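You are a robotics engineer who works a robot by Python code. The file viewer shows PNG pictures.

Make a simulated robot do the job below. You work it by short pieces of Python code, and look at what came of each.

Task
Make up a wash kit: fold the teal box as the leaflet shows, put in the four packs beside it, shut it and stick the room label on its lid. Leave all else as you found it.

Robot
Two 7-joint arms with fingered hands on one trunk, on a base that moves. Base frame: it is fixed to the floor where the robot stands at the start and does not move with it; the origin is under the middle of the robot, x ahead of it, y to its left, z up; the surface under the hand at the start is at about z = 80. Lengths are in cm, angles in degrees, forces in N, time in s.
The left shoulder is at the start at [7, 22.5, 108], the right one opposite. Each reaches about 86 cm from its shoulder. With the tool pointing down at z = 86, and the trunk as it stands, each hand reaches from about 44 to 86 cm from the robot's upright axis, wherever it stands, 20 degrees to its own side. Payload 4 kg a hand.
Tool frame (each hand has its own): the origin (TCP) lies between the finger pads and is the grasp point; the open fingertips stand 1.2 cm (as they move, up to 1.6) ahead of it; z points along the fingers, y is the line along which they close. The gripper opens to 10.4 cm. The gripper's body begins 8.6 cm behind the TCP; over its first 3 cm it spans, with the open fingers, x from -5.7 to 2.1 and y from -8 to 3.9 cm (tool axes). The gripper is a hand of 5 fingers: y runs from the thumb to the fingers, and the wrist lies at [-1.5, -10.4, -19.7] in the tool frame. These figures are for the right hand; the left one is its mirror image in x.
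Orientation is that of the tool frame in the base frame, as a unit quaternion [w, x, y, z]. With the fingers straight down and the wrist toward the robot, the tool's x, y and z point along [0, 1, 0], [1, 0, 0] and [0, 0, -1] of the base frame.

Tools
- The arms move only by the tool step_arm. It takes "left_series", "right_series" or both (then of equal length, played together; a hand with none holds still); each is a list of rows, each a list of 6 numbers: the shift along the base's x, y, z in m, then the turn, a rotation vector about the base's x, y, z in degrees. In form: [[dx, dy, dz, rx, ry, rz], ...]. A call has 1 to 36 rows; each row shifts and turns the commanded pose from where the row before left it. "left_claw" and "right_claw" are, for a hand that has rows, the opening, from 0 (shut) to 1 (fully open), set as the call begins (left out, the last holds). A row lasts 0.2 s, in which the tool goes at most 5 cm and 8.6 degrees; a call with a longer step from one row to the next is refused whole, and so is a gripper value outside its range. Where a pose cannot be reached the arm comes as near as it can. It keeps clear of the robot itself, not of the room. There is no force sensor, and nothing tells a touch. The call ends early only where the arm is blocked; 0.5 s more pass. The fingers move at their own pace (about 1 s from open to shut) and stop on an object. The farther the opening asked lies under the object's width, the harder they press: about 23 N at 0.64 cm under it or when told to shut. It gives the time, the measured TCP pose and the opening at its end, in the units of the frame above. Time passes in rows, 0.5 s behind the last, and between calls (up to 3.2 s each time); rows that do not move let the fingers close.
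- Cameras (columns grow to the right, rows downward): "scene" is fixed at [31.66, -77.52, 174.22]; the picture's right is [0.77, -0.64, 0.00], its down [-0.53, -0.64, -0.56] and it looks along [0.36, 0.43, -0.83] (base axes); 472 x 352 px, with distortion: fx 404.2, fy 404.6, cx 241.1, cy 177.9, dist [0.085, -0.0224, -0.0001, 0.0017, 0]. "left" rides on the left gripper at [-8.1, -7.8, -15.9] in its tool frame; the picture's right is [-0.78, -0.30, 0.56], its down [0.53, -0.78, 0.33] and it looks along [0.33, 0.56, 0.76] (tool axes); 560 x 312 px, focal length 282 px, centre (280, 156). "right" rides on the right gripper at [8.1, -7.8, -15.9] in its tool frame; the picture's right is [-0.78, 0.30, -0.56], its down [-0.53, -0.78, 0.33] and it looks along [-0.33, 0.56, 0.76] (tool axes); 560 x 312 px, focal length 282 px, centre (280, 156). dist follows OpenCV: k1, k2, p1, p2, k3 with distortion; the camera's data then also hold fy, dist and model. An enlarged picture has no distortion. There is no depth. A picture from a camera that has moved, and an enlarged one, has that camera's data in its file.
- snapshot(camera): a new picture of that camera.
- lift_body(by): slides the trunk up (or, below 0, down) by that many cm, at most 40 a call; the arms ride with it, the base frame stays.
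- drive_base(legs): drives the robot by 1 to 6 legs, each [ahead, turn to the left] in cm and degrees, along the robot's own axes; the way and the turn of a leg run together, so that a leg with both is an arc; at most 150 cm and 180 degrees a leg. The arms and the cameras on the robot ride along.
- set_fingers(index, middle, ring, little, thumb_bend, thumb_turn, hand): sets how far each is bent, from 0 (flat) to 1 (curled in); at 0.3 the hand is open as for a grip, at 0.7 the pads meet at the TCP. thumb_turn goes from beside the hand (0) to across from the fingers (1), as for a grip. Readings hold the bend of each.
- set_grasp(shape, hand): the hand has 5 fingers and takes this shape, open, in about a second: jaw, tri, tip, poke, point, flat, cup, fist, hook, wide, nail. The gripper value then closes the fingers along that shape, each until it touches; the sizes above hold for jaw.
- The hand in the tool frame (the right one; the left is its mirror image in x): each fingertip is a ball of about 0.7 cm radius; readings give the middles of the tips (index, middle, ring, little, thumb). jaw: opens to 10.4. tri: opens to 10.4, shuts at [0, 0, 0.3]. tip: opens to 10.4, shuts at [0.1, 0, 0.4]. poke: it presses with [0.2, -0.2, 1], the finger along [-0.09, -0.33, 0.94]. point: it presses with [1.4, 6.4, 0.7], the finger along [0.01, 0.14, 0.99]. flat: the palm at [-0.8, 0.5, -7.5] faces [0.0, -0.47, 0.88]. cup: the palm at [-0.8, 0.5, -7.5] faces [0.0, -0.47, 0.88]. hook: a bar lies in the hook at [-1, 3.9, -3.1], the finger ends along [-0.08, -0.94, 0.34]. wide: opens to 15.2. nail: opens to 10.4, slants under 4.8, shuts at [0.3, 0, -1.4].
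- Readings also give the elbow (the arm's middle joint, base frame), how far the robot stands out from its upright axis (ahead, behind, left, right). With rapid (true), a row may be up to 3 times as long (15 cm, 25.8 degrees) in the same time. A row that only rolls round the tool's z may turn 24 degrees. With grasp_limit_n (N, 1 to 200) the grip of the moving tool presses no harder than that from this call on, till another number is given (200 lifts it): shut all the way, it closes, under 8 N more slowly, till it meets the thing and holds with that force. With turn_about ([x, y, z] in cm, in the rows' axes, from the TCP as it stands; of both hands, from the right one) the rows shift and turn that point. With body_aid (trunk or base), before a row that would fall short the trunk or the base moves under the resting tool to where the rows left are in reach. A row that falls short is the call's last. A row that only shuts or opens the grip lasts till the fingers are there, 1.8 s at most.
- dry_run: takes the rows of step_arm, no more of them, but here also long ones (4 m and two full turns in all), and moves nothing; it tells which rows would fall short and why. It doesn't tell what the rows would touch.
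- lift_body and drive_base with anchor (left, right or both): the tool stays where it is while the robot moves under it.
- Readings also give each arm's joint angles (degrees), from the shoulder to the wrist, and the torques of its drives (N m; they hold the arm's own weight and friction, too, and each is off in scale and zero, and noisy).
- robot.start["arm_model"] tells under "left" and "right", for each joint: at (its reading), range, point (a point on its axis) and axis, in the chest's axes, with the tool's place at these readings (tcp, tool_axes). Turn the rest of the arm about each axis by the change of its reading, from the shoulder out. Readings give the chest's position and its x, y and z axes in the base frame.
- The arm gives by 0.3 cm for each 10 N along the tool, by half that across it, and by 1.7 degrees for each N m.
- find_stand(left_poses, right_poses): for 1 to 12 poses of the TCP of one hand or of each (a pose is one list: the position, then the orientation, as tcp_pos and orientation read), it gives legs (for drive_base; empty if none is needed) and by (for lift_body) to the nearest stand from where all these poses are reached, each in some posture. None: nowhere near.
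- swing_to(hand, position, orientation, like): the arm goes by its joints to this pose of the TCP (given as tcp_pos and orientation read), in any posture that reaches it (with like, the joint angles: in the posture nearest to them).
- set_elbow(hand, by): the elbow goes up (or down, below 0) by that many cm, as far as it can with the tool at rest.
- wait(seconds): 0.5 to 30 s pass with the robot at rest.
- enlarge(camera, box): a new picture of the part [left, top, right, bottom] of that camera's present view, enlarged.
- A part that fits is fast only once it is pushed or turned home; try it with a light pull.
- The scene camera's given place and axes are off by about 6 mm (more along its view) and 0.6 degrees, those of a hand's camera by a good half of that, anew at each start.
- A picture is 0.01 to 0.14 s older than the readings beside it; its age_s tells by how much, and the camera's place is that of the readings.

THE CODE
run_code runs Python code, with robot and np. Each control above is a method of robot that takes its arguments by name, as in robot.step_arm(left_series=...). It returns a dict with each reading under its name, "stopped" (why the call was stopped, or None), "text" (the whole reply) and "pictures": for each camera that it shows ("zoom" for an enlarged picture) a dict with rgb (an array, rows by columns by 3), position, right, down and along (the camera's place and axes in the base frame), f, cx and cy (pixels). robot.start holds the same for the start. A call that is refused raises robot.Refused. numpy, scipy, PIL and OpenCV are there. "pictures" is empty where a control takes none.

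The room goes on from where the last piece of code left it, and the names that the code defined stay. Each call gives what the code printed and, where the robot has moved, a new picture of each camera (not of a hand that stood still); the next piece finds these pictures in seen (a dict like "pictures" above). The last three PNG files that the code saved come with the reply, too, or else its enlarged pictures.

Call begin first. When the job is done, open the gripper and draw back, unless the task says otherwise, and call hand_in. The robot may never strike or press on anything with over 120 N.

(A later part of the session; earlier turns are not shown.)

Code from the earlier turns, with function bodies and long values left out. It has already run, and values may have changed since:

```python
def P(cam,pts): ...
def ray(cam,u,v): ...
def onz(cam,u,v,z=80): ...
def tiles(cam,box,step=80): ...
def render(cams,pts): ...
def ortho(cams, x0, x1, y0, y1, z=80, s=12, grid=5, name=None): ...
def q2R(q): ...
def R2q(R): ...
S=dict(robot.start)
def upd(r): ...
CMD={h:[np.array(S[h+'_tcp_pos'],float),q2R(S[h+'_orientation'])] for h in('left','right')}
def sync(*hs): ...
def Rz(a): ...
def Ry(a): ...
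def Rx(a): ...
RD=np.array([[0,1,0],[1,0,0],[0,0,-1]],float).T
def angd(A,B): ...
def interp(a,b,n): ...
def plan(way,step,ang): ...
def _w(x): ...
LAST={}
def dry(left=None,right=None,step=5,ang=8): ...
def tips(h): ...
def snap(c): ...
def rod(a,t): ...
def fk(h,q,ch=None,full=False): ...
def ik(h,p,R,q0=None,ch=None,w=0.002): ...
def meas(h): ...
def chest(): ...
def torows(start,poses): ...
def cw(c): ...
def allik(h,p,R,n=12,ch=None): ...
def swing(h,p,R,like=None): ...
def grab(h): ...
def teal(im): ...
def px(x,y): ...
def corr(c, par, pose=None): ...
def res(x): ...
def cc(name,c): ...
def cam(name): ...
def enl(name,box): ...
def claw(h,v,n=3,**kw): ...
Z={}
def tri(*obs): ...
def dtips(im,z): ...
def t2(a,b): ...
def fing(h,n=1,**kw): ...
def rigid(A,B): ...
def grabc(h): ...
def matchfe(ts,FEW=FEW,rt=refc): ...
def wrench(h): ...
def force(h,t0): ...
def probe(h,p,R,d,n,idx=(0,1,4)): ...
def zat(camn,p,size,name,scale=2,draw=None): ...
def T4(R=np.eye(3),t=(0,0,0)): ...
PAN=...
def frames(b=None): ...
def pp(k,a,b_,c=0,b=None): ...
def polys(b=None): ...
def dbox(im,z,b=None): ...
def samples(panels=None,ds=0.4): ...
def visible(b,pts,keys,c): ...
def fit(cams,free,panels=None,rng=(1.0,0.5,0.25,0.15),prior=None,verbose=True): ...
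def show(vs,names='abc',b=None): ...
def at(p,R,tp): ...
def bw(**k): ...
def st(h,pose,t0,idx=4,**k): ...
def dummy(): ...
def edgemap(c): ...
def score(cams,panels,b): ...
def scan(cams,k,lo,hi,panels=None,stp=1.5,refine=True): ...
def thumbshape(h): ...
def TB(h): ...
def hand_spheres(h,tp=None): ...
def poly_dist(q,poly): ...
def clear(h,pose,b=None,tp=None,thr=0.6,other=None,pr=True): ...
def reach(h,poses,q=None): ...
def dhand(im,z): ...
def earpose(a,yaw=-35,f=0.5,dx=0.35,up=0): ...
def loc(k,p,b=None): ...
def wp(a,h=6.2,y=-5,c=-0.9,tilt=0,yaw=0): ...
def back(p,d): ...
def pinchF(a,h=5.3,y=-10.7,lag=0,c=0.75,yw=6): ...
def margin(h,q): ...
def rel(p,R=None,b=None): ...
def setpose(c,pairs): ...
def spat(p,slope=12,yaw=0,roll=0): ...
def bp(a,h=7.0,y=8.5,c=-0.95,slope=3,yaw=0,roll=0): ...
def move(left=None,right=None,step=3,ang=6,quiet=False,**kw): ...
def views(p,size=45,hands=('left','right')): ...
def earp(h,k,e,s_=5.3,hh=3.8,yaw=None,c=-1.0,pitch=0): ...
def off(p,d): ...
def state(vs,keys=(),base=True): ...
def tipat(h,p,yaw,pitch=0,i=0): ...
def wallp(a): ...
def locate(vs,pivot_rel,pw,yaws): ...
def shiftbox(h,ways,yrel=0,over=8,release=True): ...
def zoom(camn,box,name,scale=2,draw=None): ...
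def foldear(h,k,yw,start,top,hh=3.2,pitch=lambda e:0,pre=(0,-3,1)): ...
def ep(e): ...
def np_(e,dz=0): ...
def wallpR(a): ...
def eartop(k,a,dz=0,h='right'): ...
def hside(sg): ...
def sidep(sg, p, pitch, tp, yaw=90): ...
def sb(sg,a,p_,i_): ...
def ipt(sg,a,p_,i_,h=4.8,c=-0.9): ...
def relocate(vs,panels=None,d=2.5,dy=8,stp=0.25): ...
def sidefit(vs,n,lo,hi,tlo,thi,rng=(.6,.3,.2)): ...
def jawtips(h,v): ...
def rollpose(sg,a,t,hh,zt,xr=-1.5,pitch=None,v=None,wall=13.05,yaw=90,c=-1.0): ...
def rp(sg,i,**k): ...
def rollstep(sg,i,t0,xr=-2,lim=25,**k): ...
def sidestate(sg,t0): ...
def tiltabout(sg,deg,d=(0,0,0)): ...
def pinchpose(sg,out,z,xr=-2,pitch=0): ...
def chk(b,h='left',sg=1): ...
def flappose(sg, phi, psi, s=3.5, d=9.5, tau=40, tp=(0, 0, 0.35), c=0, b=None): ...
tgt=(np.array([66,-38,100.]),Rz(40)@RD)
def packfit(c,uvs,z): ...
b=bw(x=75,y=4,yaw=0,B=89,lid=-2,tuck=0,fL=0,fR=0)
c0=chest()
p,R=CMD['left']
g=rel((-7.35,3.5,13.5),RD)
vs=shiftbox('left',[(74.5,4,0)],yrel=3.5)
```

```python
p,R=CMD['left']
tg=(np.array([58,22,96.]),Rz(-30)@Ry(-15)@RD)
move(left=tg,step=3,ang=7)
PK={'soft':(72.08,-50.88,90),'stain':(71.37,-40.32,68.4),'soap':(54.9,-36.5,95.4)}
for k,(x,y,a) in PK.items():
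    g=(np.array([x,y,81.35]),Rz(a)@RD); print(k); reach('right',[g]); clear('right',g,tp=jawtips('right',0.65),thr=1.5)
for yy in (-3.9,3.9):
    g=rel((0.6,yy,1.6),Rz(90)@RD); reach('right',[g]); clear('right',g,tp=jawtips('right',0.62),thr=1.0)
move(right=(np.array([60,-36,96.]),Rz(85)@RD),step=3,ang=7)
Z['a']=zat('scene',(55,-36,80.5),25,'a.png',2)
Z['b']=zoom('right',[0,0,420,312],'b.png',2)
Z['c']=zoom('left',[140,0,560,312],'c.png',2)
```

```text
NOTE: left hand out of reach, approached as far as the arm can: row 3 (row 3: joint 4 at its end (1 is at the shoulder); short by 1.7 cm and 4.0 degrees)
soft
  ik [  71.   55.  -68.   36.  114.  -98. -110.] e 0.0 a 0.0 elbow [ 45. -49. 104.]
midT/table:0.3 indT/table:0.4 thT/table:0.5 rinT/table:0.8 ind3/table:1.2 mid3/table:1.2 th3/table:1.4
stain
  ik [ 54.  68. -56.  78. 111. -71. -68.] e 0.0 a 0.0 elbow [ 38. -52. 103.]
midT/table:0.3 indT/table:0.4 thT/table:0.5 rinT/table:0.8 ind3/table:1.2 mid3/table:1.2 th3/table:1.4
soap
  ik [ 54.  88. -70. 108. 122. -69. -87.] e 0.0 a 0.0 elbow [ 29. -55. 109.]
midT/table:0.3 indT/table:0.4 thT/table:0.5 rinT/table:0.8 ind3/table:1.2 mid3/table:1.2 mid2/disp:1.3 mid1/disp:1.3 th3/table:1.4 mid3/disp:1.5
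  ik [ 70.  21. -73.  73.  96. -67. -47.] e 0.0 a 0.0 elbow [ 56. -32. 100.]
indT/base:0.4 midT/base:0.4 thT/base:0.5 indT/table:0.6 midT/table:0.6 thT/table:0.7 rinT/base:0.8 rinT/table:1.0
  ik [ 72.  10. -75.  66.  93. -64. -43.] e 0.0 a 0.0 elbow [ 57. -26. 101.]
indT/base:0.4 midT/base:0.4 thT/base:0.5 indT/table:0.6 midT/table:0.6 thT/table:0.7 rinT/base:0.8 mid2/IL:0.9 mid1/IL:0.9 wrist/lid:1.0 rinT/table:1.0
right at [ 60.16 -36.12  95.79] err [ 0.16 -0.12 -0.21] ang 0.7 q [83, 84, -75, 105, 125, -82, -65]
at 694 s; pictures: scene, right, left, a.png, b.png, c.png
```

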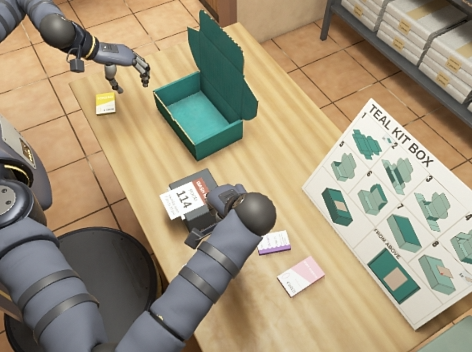

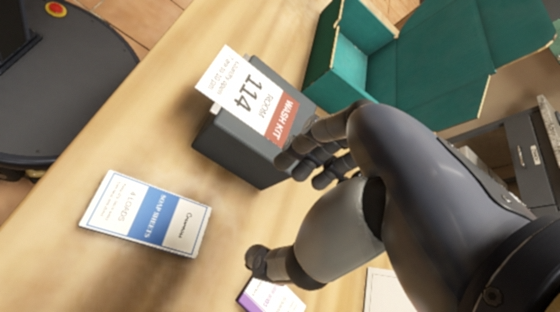

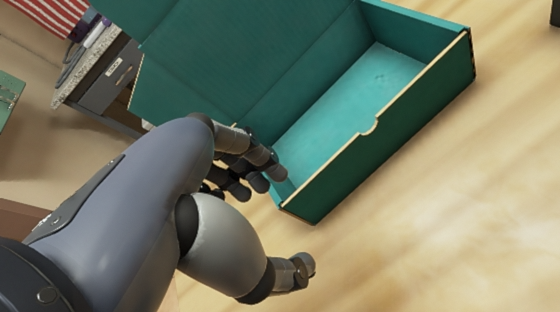

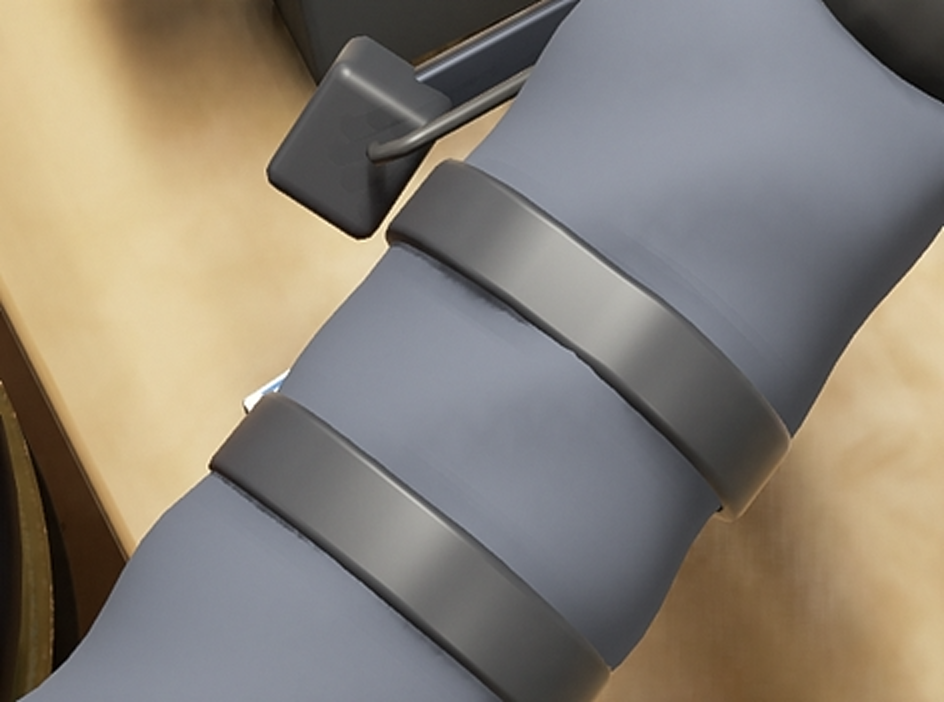

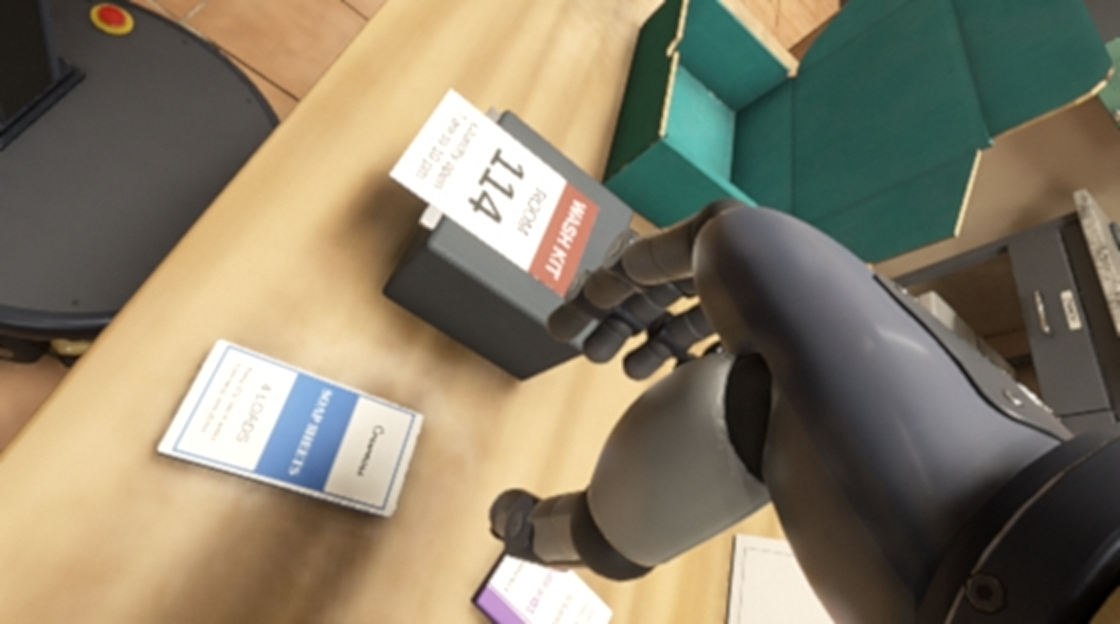

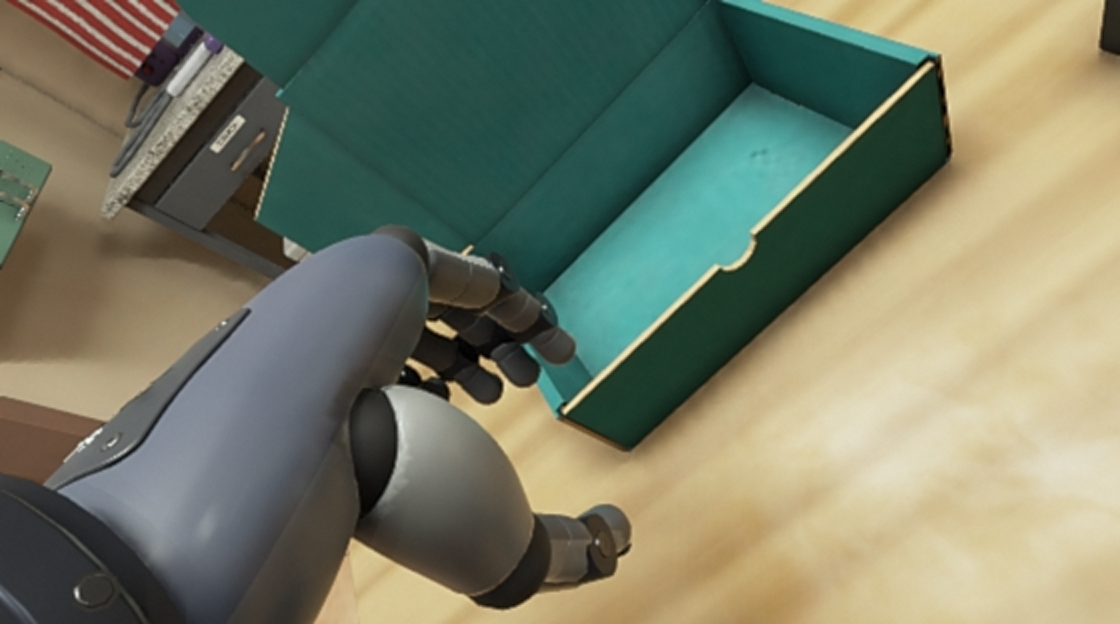

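```python
print(tri(('a',244,405),('b',220,341)))
C=packfit(Z['b'],[(220,341),(423,414),(389,517),(158,450)],80.8); print(C)
print(meas('left'))
c=C.mean(0); R=Rz(94.5)@RD
claw('right',0.68,n=3)
g=(np.array([c[0]-0.3,c[1],81.5]),R)
clear('right',g,thr=1.5)
move(right=[(g[0]+[0,-1,9],R),(g[0]+[0,0,3],R),g],step=1.5)
print(tips('right'))
Z['b']=zat('right',(c[0],c[1],80.5),20,'b.png',2)
```

```text
(array([ 49.36, -33.89,  80.2 ]), np.float64(0.019239270637262645))
c [ 54.93 -36.41  80.8 ] L 10.77 W 5.56 yaw 4.3 -86.6
[[ 49.4  -34.09  80.8 ]
 [ 60.13 -33.17  80.8 ]
 [ 60.47 -38.84  80.8 ]
 [ 49.71 -39.53  80.8 ]]
(array([60.73, 13.22, 94.91]), array([[ 0.21,  0.97,  0.09],
       [ 0.98, -0.21, -0.04],
       [-0.02,  0.1 , -1.  ]]))
indT/table:0.5 midT/table:0.5 thT/table:0.6 rinT/table:0.9 mid1/disp:1.2 mid2/disp:1.2 mid3/table:1.3 ind3/table:1.4 mid3/disp:1.4 rin3/disp:1.5 rin1/disp:1.5 rin2/disp:1.5
right at [ 54.87 -36.35  81.17] err [ 0.25  0.06 -0.33] ang 0.2 q [67, 88, -85, 109, 122, -67, -87]
[[ 53.96 -32.2   80.78]
 [ 55.66 -32.06  80.78]
 [ 57.35 -31.88  81.13]
 [ 58.78 -31.5   82.55]
 [ 55.19 -40.64  80.82]]
at 698 s; pictures: scene, right, b.png
```

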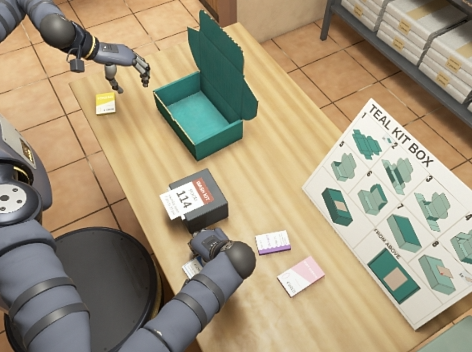

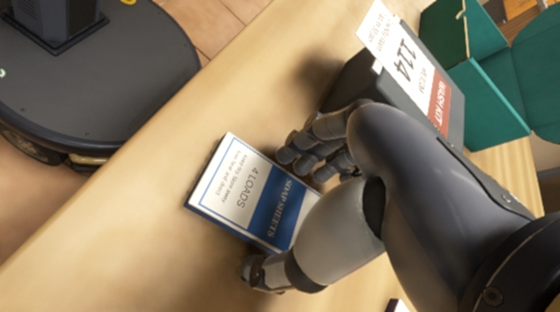

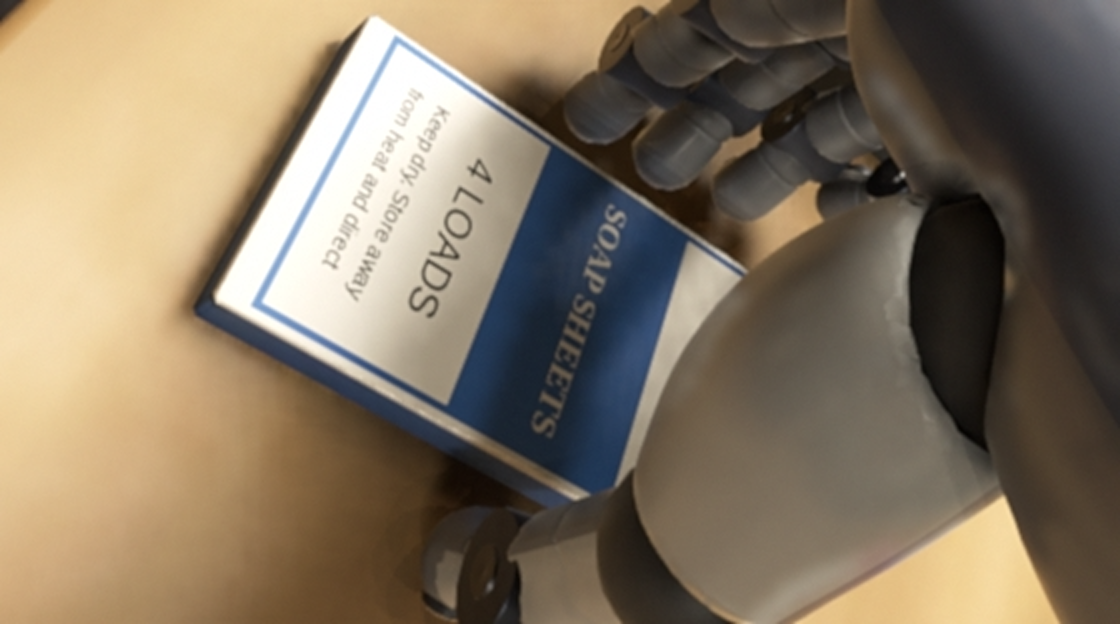

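```python
t0=wrench('right')[1]
for dz in (0.3,0.0,-0.2,-0.4):
    st('right',(g[0]+[0,0,dz],g[1]),t0,idx=1,step=0.3)
```

```text
err [ 0.26  0.09 -0.44] tip [ 55.68 -32.03  80.97] F [ 1.   1.  -2.6]
err [ 0.28  0.02 -0.18] tip [ 55.7  -32.11  80.93] F [ 0.6  0.6 -0.3]
err [ 0.26 -0.04 -0.01] tip [ 55.7  -32.08  80.86] F [0.4 0.5 3.5]
err [ 0.27  0.01 -0.  ] tip [ 55.68 -32.1   80.74] F [ 1.5 -0.2  8.4]
at 700 s; pictures: scene
```

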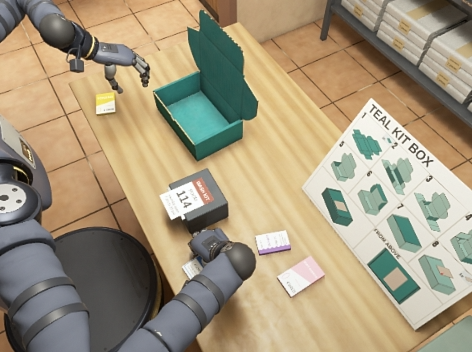

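```python
move(right=(g[0]+[0,0,0.15],g[1]),step=0.3,quiet=True)
claw('right',0.3,n=6,grasp_limit_n=12); print(S['right_grip_width'],tips('right'))
move(right=[(g[0]+[0,0,1.5],g[1]),(g[0]+[0,-0.5,4],g[1])],step=0.7); print(S['right_grip_width'])
Z['b']=zat('right',(c[0],c[1],84),20,'b.png',2)
```

```text
4.93 [[ 53.93 -33.13  80.93]
 [ 55.76 -33.05  80.9 ]
 [ 57.45 -32.85  81.42]
 [ 58.85 -33.2   82.56]
 [ 54.97 -39.64  81.03]]
right at [ 54.82 -36.86  85.13] err [ 0.2   0.05 -0.37] ang 0.4 q [70, 90, -81, 110, 124, -72, -84]
4.92
at 705 s; pictures: scene, right, b.png
```

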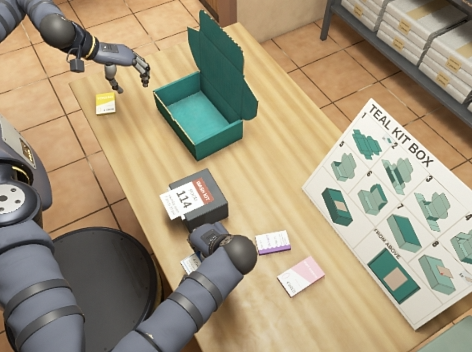

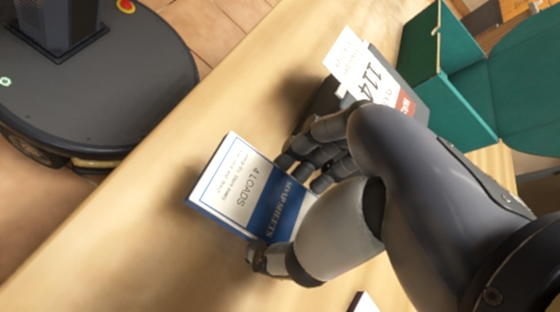

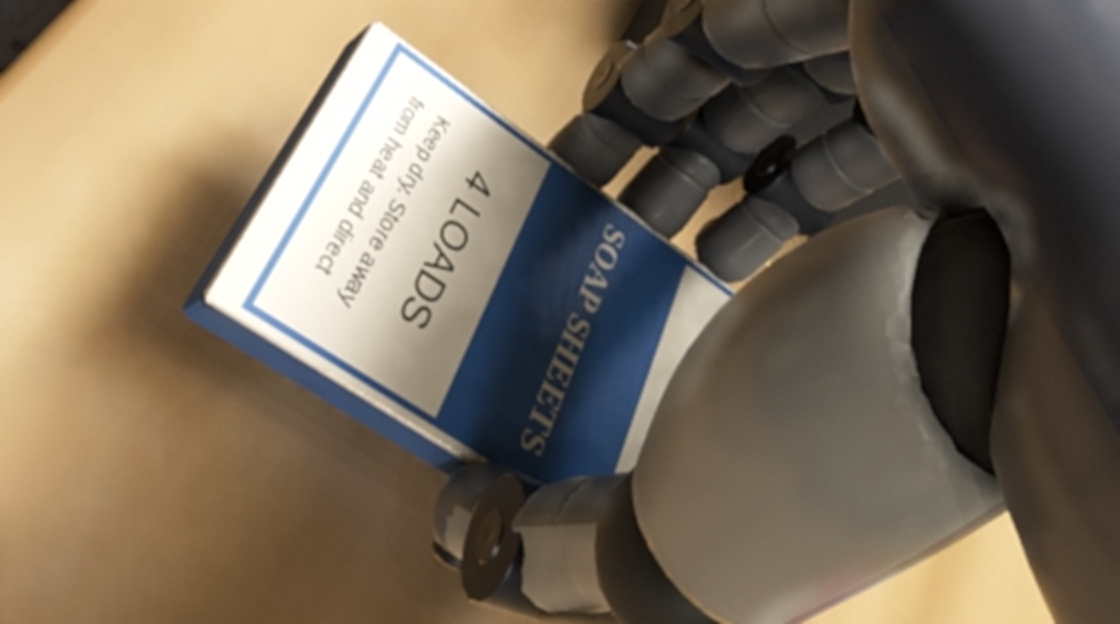

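```python
def putin(h,yy,ztop,xx=0.3,yaw=87,vopen=0.62):
    R=Rz(yaw)@RD
    hi=rel((xx-1.5,yy,14),R); mid=rel((xx,yy,6),R); lo=rel((xx,yy,ztop+1.9),R)
    p,R0=CMD[h]
    ok=move(**{h:[(np.array([p[0],p[1],max(p[2],94)]),R0),hi]},step=2.5,ang=5)
    if not ok: return
    clear(h,lo,thr=0.8); print('w',S[h+'_grip_width'])
    ok=move(**{h:[mid,lo]},step=1.0)
    if not ok: return
    claw(h,vopen,n=4)
    move(**{h:[rel((xx,yy,ztop+4),R),rel((xx-1.5,yy,14),R)]},step=1.8)
putin('right',3.9,0)
Z['a']=zat('scene',rel((0,0,3)),35,'a.png',2); Z['b']=zoom('left',[140,0,560,312],'b.png',2)
```

```text
right at [73.6   8.05 93.72] err [-0.05  0.03 -0.26] ang 0.3 q [86, 14, -80, 76, 101, -65, -30]
indT/base:0.6 midT/base:0.6 midT/table:0.8
w 4.82
right at [75.14  8.12 81.65] err [-0.    0.05 -0.23] ang 0.4 q [75, 11, -84, 69, 97, -57, -39]
right at [73.79  7.98 93.62] err [ 0.14 -0.04 -0.36] ang 0.4 q [85, 14, -79, 76, 100, -66, -30]
at 717 s; pictures: scene, right, a.png, b.png
```

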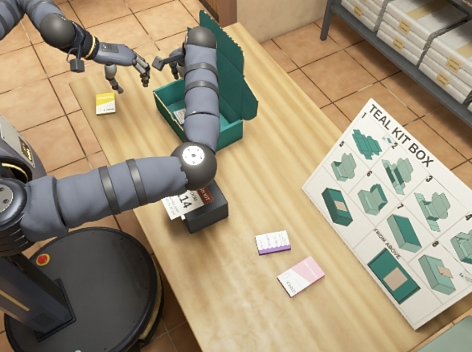

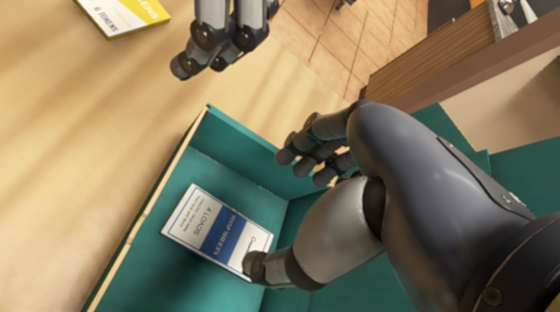

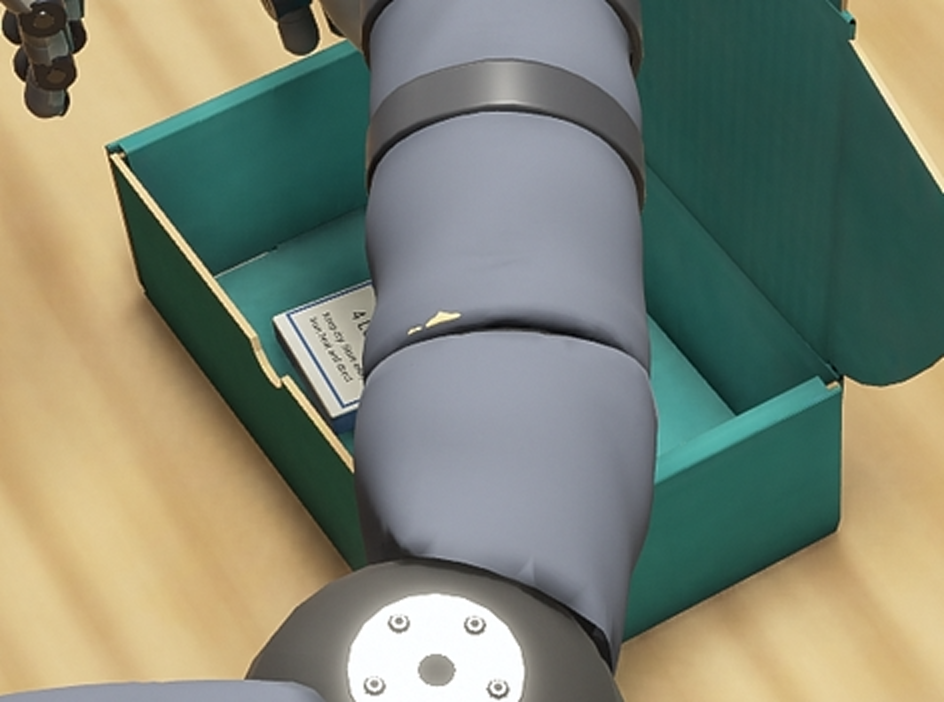

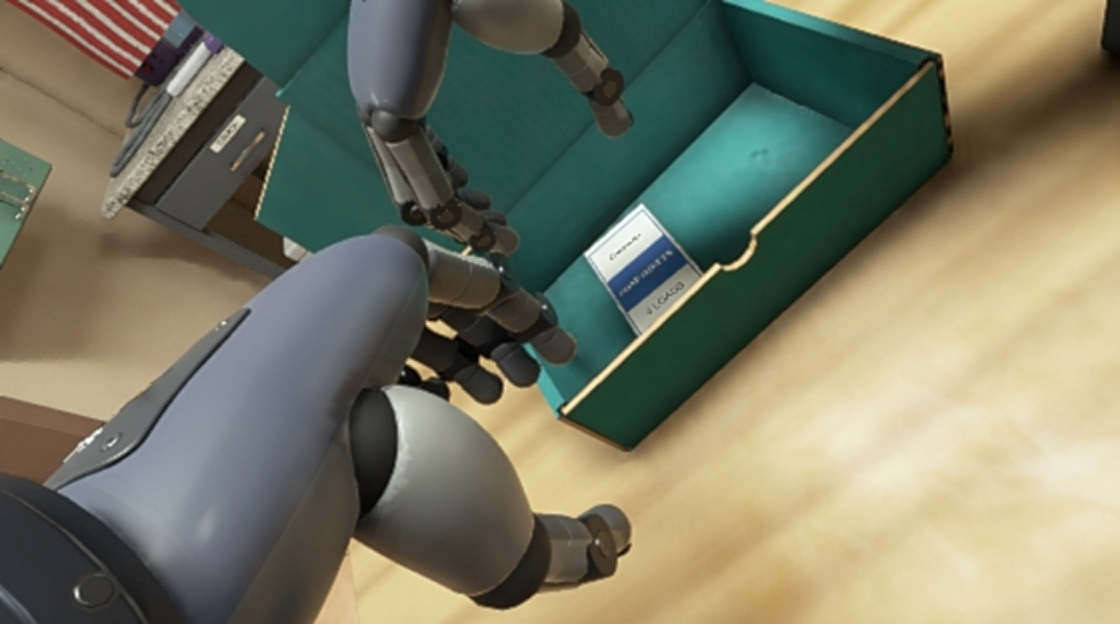

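```python
move(left=(np.array([64,25,95.]),Rz(-45)@Ry(-12)@RD),step=3,ang=7)
def pick(h,x,y,a,v=0.68,z0=81.95):
    R=Rz(a)@RD; g=(np.array([x,y,z0]),R)
    claw(h,v,n=1)
    p,R0=CMD[h]
    ok=move(**{h:[(np.array([x,y,93.]),R),(g[0]+[0,0,2],R)]},step=3,ang=6)
    if not ok: return None
    e=meas(h)[0]-CMD[h][0]; g=(g[0]-[e[0],e[1],0],R)
    move(**{h:g},step=0.8,quiet=True); t0=wrench(h)[1]
    for i in range(6):
        g=(g[0]-[0,0,0.15],R); F=st(h,g,t0,idx=1,step=0.3)
        if F[2]>2.2: break
    return g
p,R=CMD['right']
move(right=[(p+[-2,-12,2],R),(np.array([72,-35,95.]),R)],step=3.5,quiet=True)
g=pick('right',72.08-0.2,-50.88,89.7)
Z['b']=zat('right',(72.08,-50.88,80.5),20,'b.png',2)
```

```text
left at [64.21 25.23 95.16] err [0.21 0.23 0.16] ang 0.3 q [68, 86, -65, 127, 95, -44, -6]
right at [ 71.94 -51.    83.38] err [ 0.06 -0.12 -0.57] ang 0.2 q [73, 57, -70, 38, 115, -98, -108]
err [ 0.29 -0.07 -0.3 ] tip [ 73.18 -46.6   81.04] F [ 0.  -0.1  0.3]
err [ 0.22 -0.16 -0.33] tip [ 73.1  -46.69  80.86] F [-0.2 -0.2 -0.4]
err [ 0.23 -0.07 -0.27] tip [ 73.11 -46.6   80.79] F [-0.8 -0.   2.5]
at 728 s; pictures: scene, right, left, b.png
```

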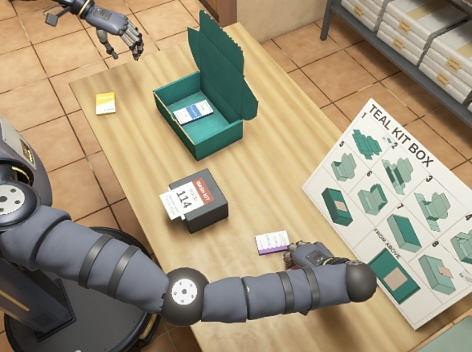

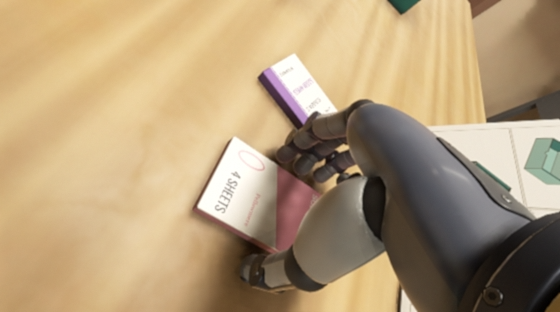

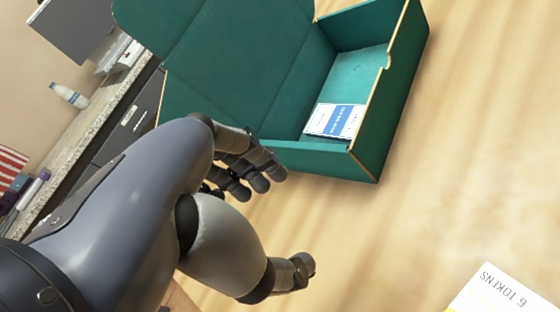

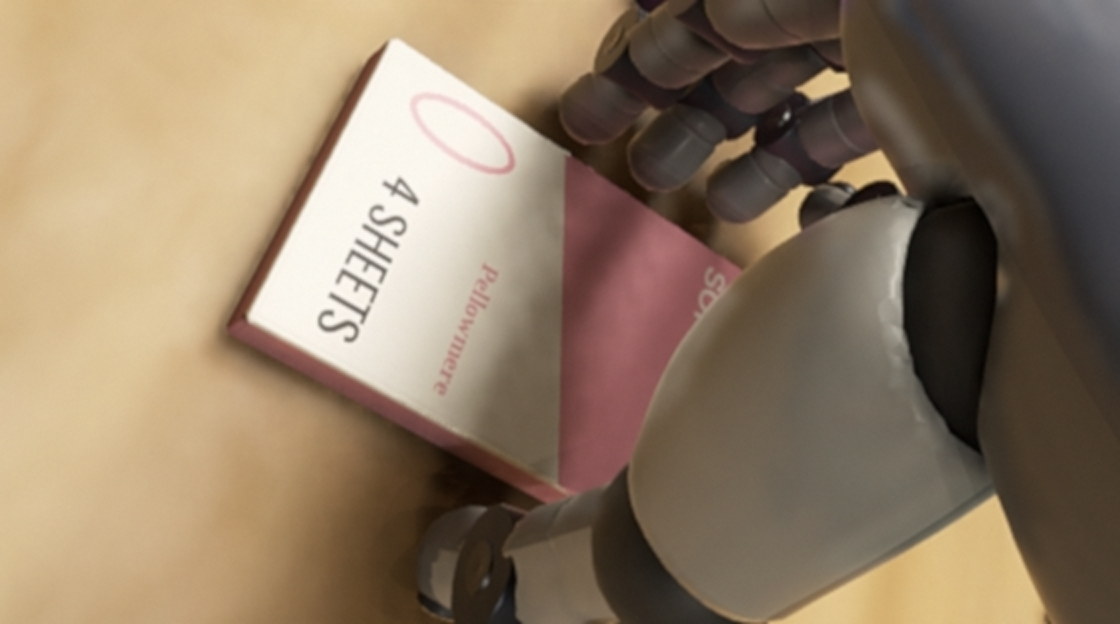

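```python
def closelift(h,g):
    claw(h,0.25,n=6,grasp_limit_n=12); print(S[h+'_grip_width'],tips(h)[[0,1,4]])
    move(**{h:[(g[0]+[0,0,1.5],g[1]),(g[0]+[0,0,4],g[1])]},step=0.7); print(S[h+'_grip_width'])
    Z['b']=zat(h,g[0]+[0,0,3],20,'b.png',2)
closelift('right',g)
```

```text
4.87 [[ 71.48 -47.58  80.75]
 [ 73.18 -47.61  80.83]
 [ 72.04 -54.15  80.84]]
right at [ 72.08 -50.83  85.07] err [ 0.25 -0.08 -0.43] ang 0.0 q [74, 57, -68, 40, 114, -100, -106]
4.86
at 732 s; pictures: scene, right, b.png
```

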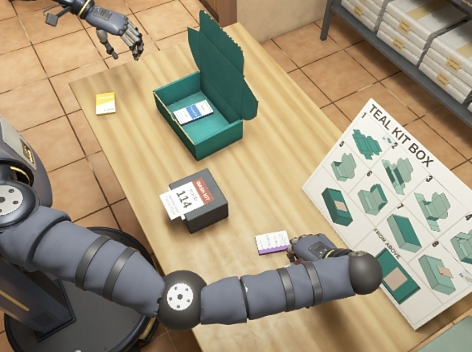

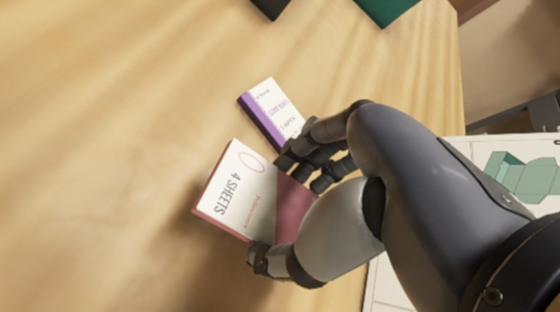

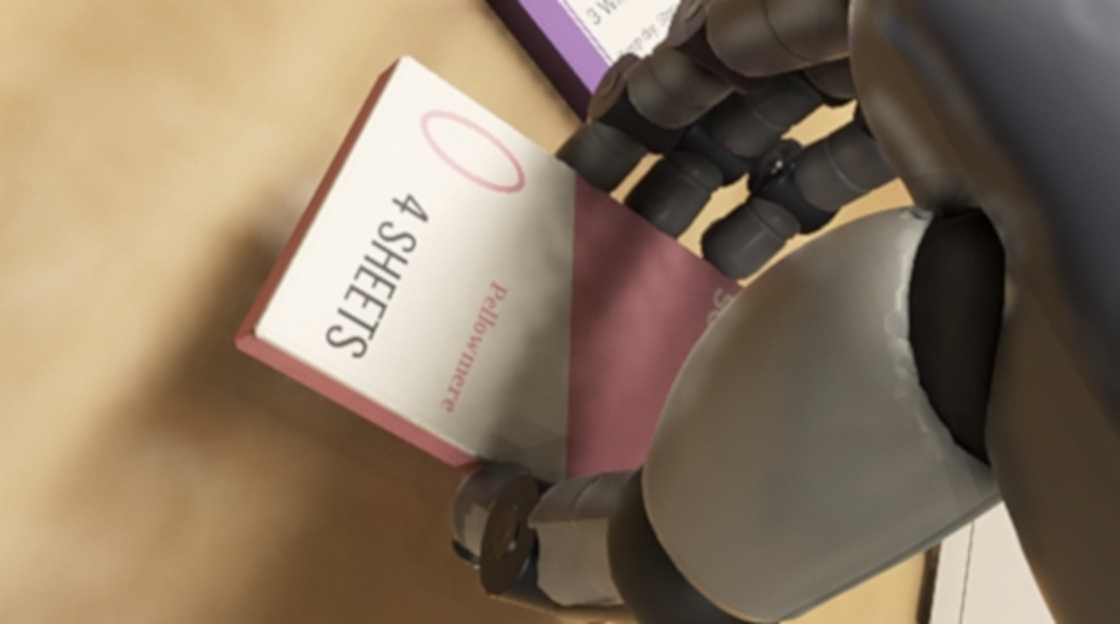

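```python
R=CMD['right'][1]
move(right=[(np.array([74,-38,85.0]),R),(np.array([74,-19,85.5]),R)],step=2.2); print(S['right_grip_width'])
clear('right',(np.array([74,-19,85.5]),R),thr=1.5)
putin('right',-3.9,0)
Z['b']=zoom('left',[140,0,560,312],'b.png',2)
```

```text
right at [ 74.14 -18.97  85.16] err [ 0.14  0.03 -0.34] ang 0.1 q [72, 46, -72, 83, 108, -72, -60]
4.86

right at [74.02  0.1  93.62] err [ 0.14 -0.12 -0.36] ang 0.4 q [84, 25, -76, 83, 103, -69, -34]
indT/base:0.7 thT/base:0.7 midT/base:0.8
w 4.86
right at [75.67  0.19 81.52] err [ 0.29 -0.08 -0.36] ang 0.5 q [72, 22, -79, 75, 97, -61, -44]
right at [73.93  0.26 93.61] err [ 0.06  0.04 -0.37] ang 0.6 q [84, 25, -76, 83, 102, -69, -34]
at 745 s; pictures: scene, right, b.png
```

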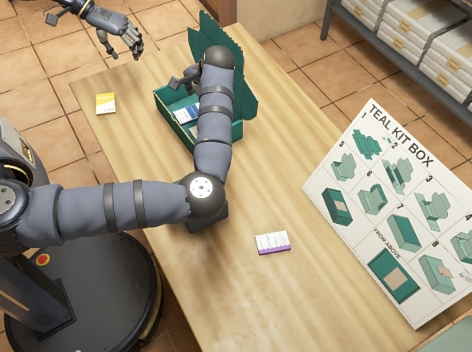

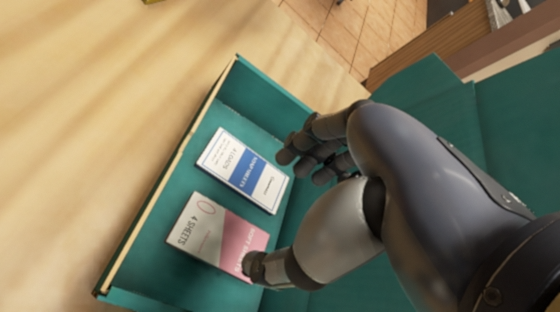

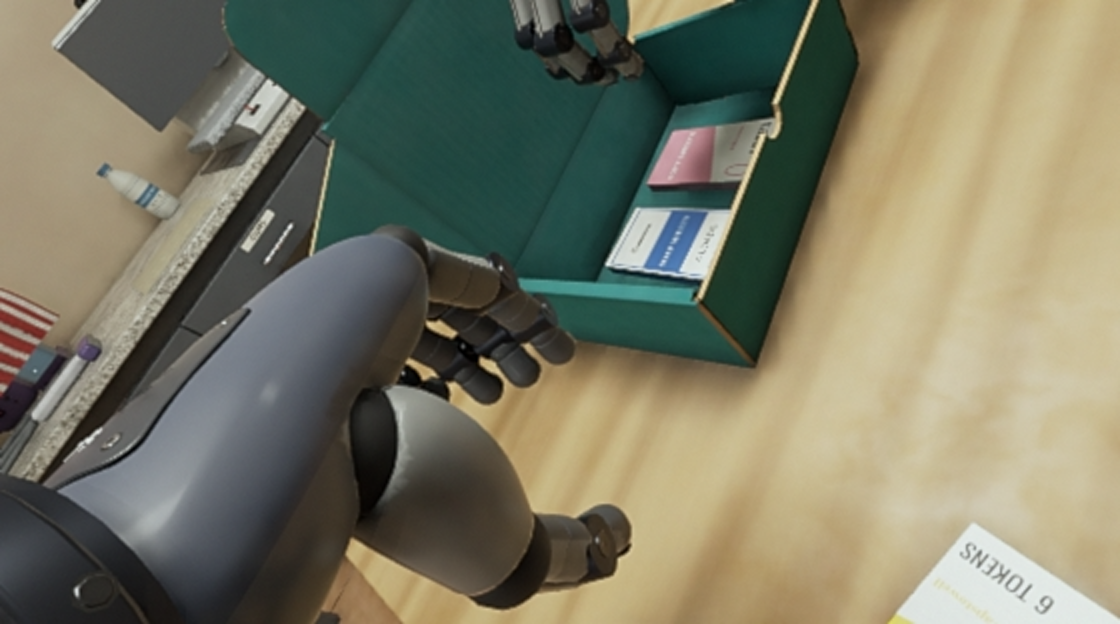

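```python
p,R=CMD['right']
move(right=[(p+[-1,-12,1],R),(np.array([72,-30,94.]),R)],step=3.5,quiet=True)
g=pick('right',71.37-0.2,-40.32+0.08,68.4,v=0.62)
Z['a']=zat('right',(71.37,-40.32,80.5),20,'a.png',2)
closelift('right',g)
```

```text
right at [ 70.96 -40.47  83.45] err [-0.21 -0.23 -0.5 ] ang 0.2 q [66, 70, -71, 80, 117, -68, -69]
err [ 0.09 -0.1  -0.34] tip [ 73.89 -36.88  81.02] F [ 0.4 -0.  -0.4]
err [ 0.26 -0.11 -0.21] tip [ 74.06 -36.89  81.  ] F [ 0.6  0.6 -0.9]
err [ 0.23 -0.24 -0.16] tip [ 74.03 -37.03  80.9 ] F [0.5 0.1 0.1]
err [ 0.25 -0.22 -0.05] tip [ 74.04 -37.    80.87] F [ 0.1 -0.   2.8]
4.26 [[ 72.13 -37.38  80.98]
 [ 73.62 -37.99  80.98]
 [ 70.51 -43.12  81.09]]
right at [ 71.61 -40.21  85.08] err [ 0.24 -0.2  -0.27] ang 0.2 q [67, 70, -69, 80, 116, -70, -67]
4.24
at 757 s; pictures: scene, right, a.png, b.png
```

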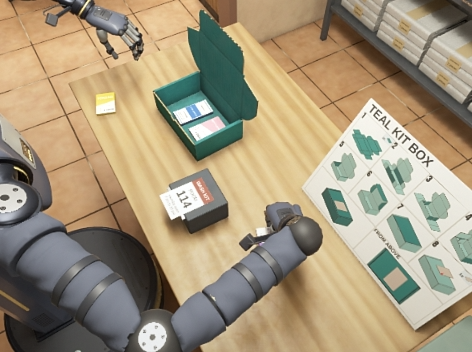

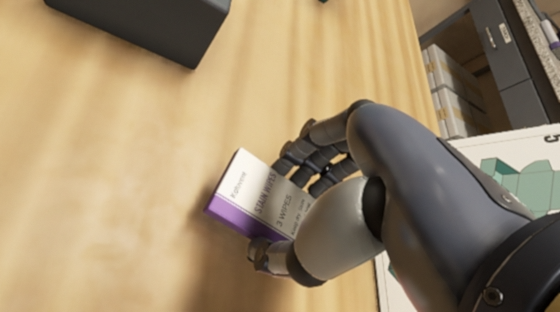

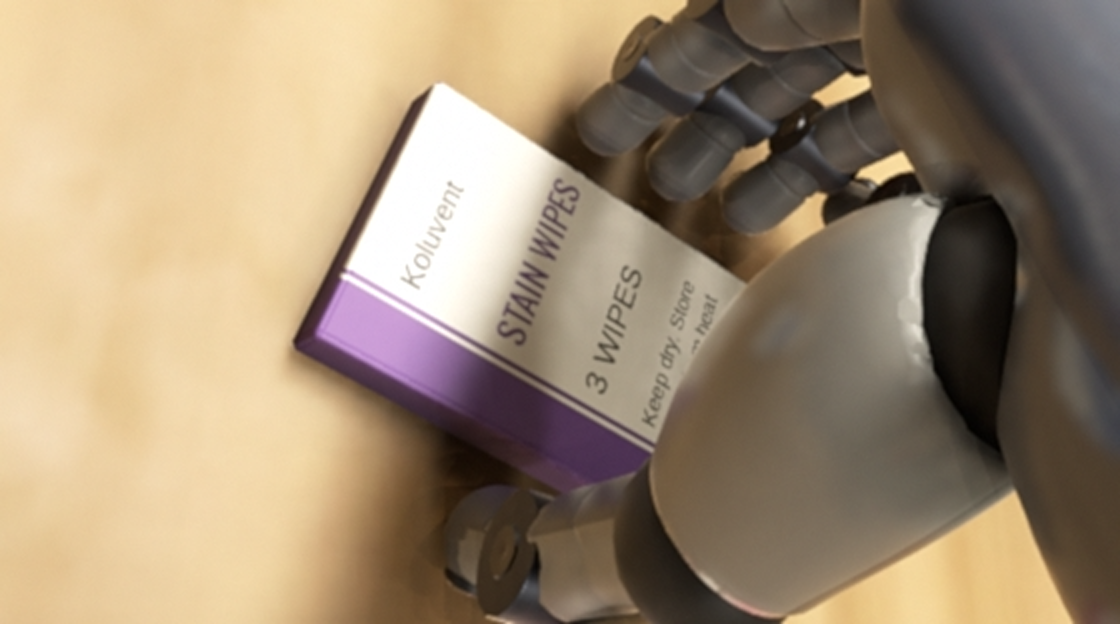

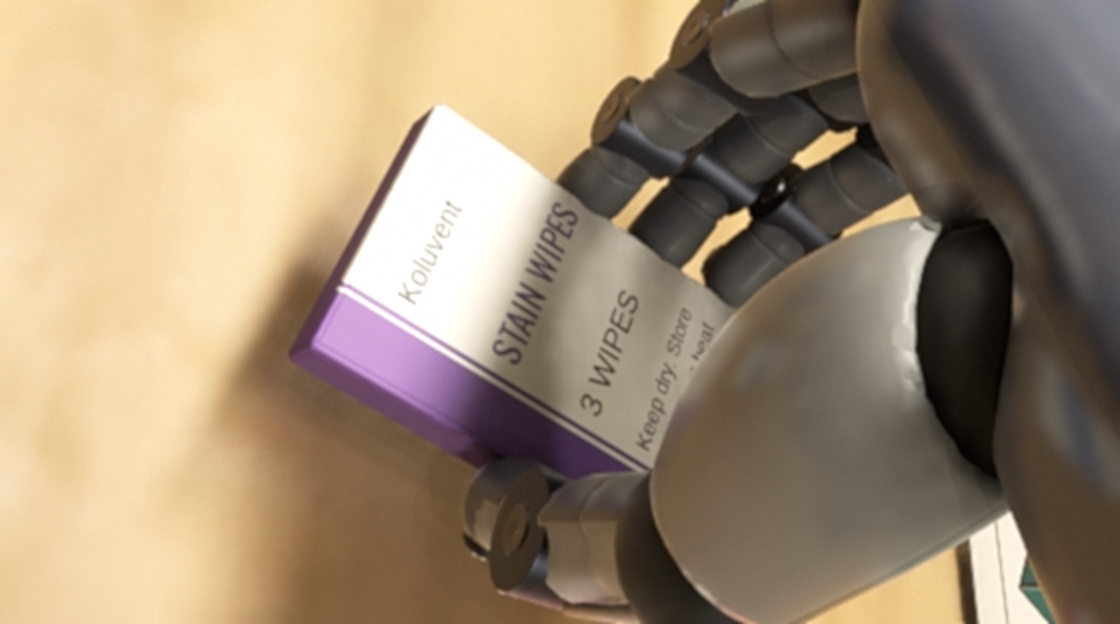

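```python
R=Rz(88)@RD
move(right=[(np.array([74,-34,85.0]),CMD['right'][1]),(np.array([74,-19,85.5]),R)],step=2.2); print(S['right_grip_width'])
putin('right',-3.9,1.0,vopen=0.57)
p,R=CMD['right']
move(right=[(p+[-1,-12,1],R),(np.array([70,-18,95.]),Rz(70)@RD)],step=3.5,quiet=True)
Z['a']=zat('scene',(54,26,80.5),20,'a.png',2); Z['c']=zat('scene',rel((0,0,3)),35,'c.png',2)
```

```text
right at [ 74.16 -19.    85.11] err [ 0.16 -0.   -0.39] ang 0.4 q [73, 47, -74, 84, 109, -71, -58]
4.24
right at [74.07  0.16 93.71] err [ 0.19 -0.06 -0.27] ang 0.3 q [83, 25, -76, 82, 102, -69, -35]

w 4.26
right at [75.52  0.16 82.63] err [ 0.15 -0.11 -0.25] ang 0.4 q [74, 23, -80, 76, 100, -61, -44]
right at [74.05 -0.06 93.66] err [ 0.17 -0.28 -0.32] ang 0.3 q [84, 25, -77, 82, 104, -69, -35]
at 771 s; pictures: scene, right, a.png, c.png
```

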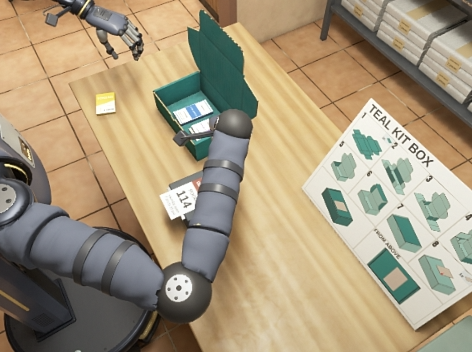

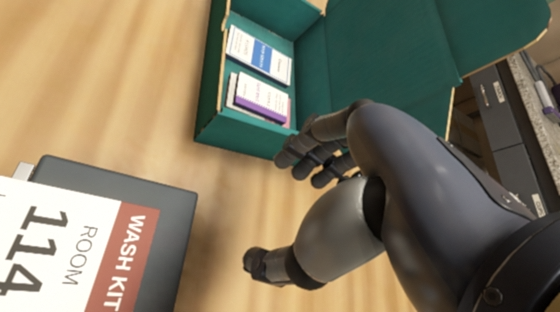

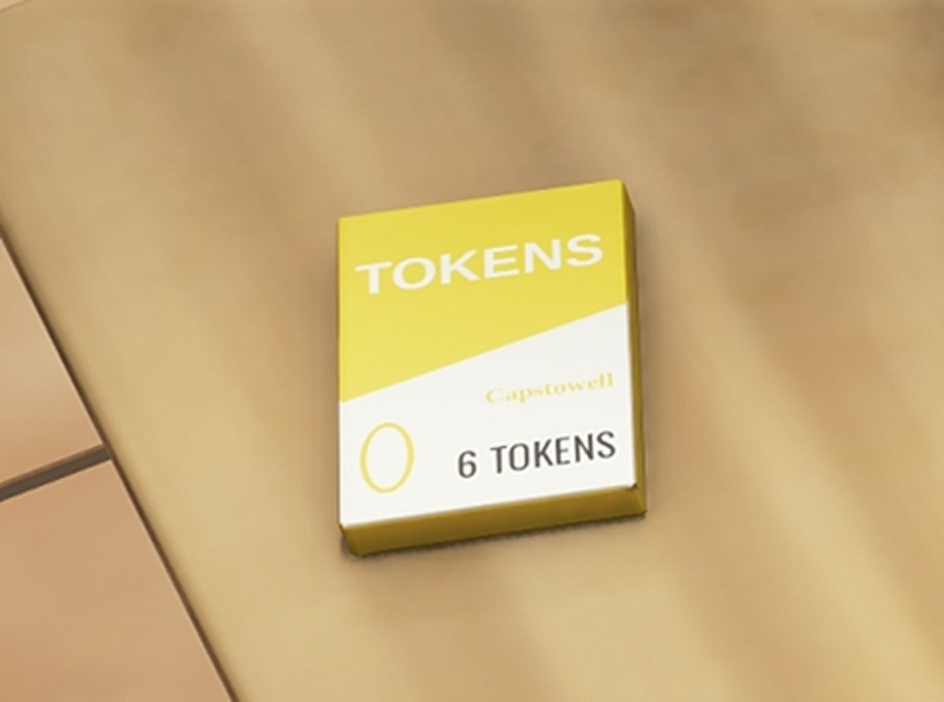

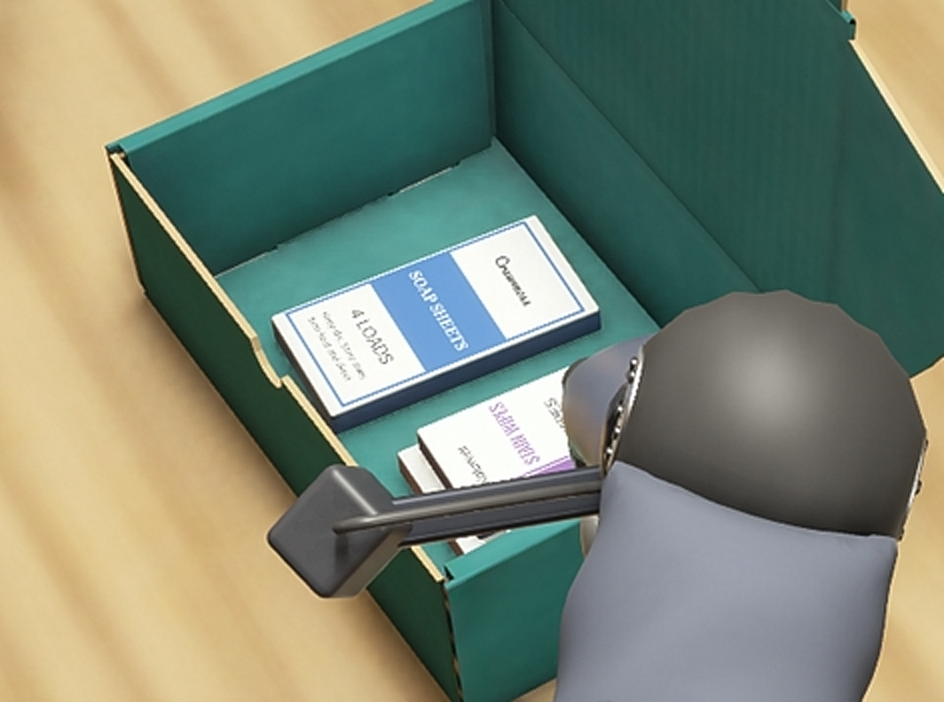

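```python
C=packfit(Z['a'],[(338,218),(623,180),(636,484),(340,526)],80.9); c=C.mean(0)
upd(robot.lift_body(by=12)); sync()
print(chest()[0],meas('left')[0],meas('right')[0])
reach('left',[(np.array([c[0],c[1],93]),Rz(-20)@RD),(np.array([c[0],c[1],85]),Rz(-20)@RD),(np.array([c[0],c[1],81.4]),Rz(-20)@RD),rel((-1,3.9,14),Rz(-93)@RD),rel((0.3,3.9,3),Rz(-93)@RD)])
clear('left',rel((0.3,3.9,3),Rz(-90)@RD),tp=jawtips('left',0.62),thr=1.2)
```

```text
c [54.13 25.66 80.9 ] L 5.55 W 8.30 yaw -21.0 -110.8
[ 18.92  -0.07 123.25] [ 64.27  25.16 107.22] [ 70.18 -18.27 106.47]
  ik [ 58.  88. -86. 142.  40. -46.  51.] e 0.9 a 2.3 elbow [ 29.  55. 122.]
  ik [ 29.  81. -72. 136.  16. -44.  62.] e 0.0 a 0.0 elbow [ 30.  55. 117.]
  ik [ 17.  77. -64. 131.  12. -42.  61.] e 0.0 a 0.0 elbow [ 30.  54. 115.]
  ik [ 61.  32. -62.  83.  92. -73. -50.] e 0.0 a 0.0 elbow [ 52.  38. 110.]
  ik [ 54.  26. -64.  69.  90. -66. -63.] e 0.0 a 0.0 elbow [ 51.  35. 106.]
at 773 s; pictures: scene, right, left
```

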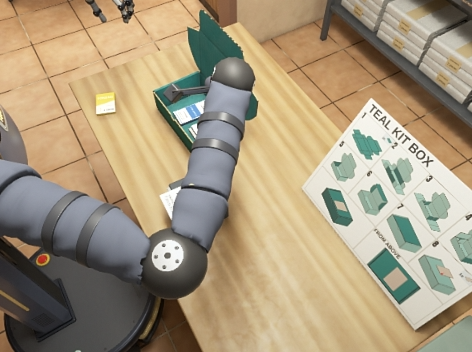

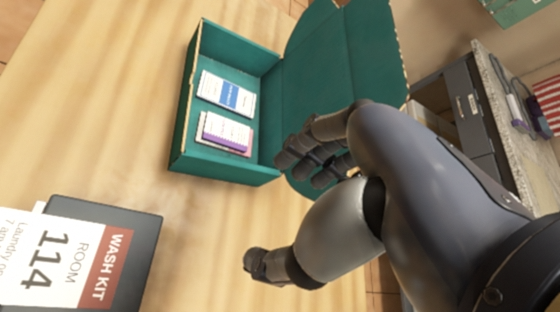

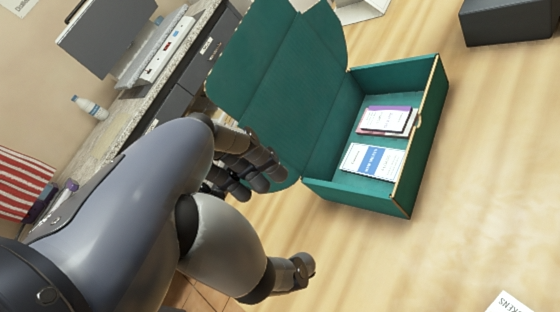

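```python
h='left'; R=Rz(-21)@RD
claw(h,0.68,n=1)
g=(np.array([c[0],c[1],81.95])+R@np.array([-0.2,0,0]),R)
ok=move(left=[(np.array([60,26,91.]),Rz(-30)@Ry(-4)@RD),(g[0]+[0.5,0,4.5],R),(g[0]+[0,0,2],R)],step=2.5,ang=5)
if ok:
    e=meas(h)[0]-CMD[h][0]; g=(g[0]-[e[0],e[1],0],R)
    move(left=g,step=0.8,quiet=True); t0=wrench(h)[1]
    for i in range(7):
        g=(g[0]-[0,0,0.15],R); F=st(h,g,t0,idx=1,step=0.3)
        if F[2]>2.2: break
Z['a']=zat('left',(c[0],c[1],80.5),20,'a.png',2)
```

```text
left at [53.9  25.26 83.9 ] err [-0.16 -0.22 -0.05] ang 0.4 q [35, 80, -82, 135, 12, -43, 64]
err [-0.06  0.1  -0.05] tip [58.56 25.27 81.37] F [-0.5  0.3  1.3]
err [-0.07 -0.04 -0.03] tip [58.55 25.12 81.24] F [ 0.2 -0.4  0.9]
err [-0.03 -0.12  0.01] tip [58.59 25.05 81.12] F [-0.2 -0.   1.1]
err [ 0.   -0.12  0.01] tip [58.62 25.04 80.98] F [-0.5  0.4  1.1]
err [-0.03 -0.05 -0.08] tip [58.59 25.12 80.74] F [0.  0.  1.1]
err [-0.02 -0.05  0.05] tip [58.6  25.11 80.73] F [ 0.8 -0.   1. ]
err [-0.05 -0.07  0.17] tip [58.56 25.1  80.69] F [-0.5  0.6  6.9]
at 782 s; pictures: scene, left, a.png
```

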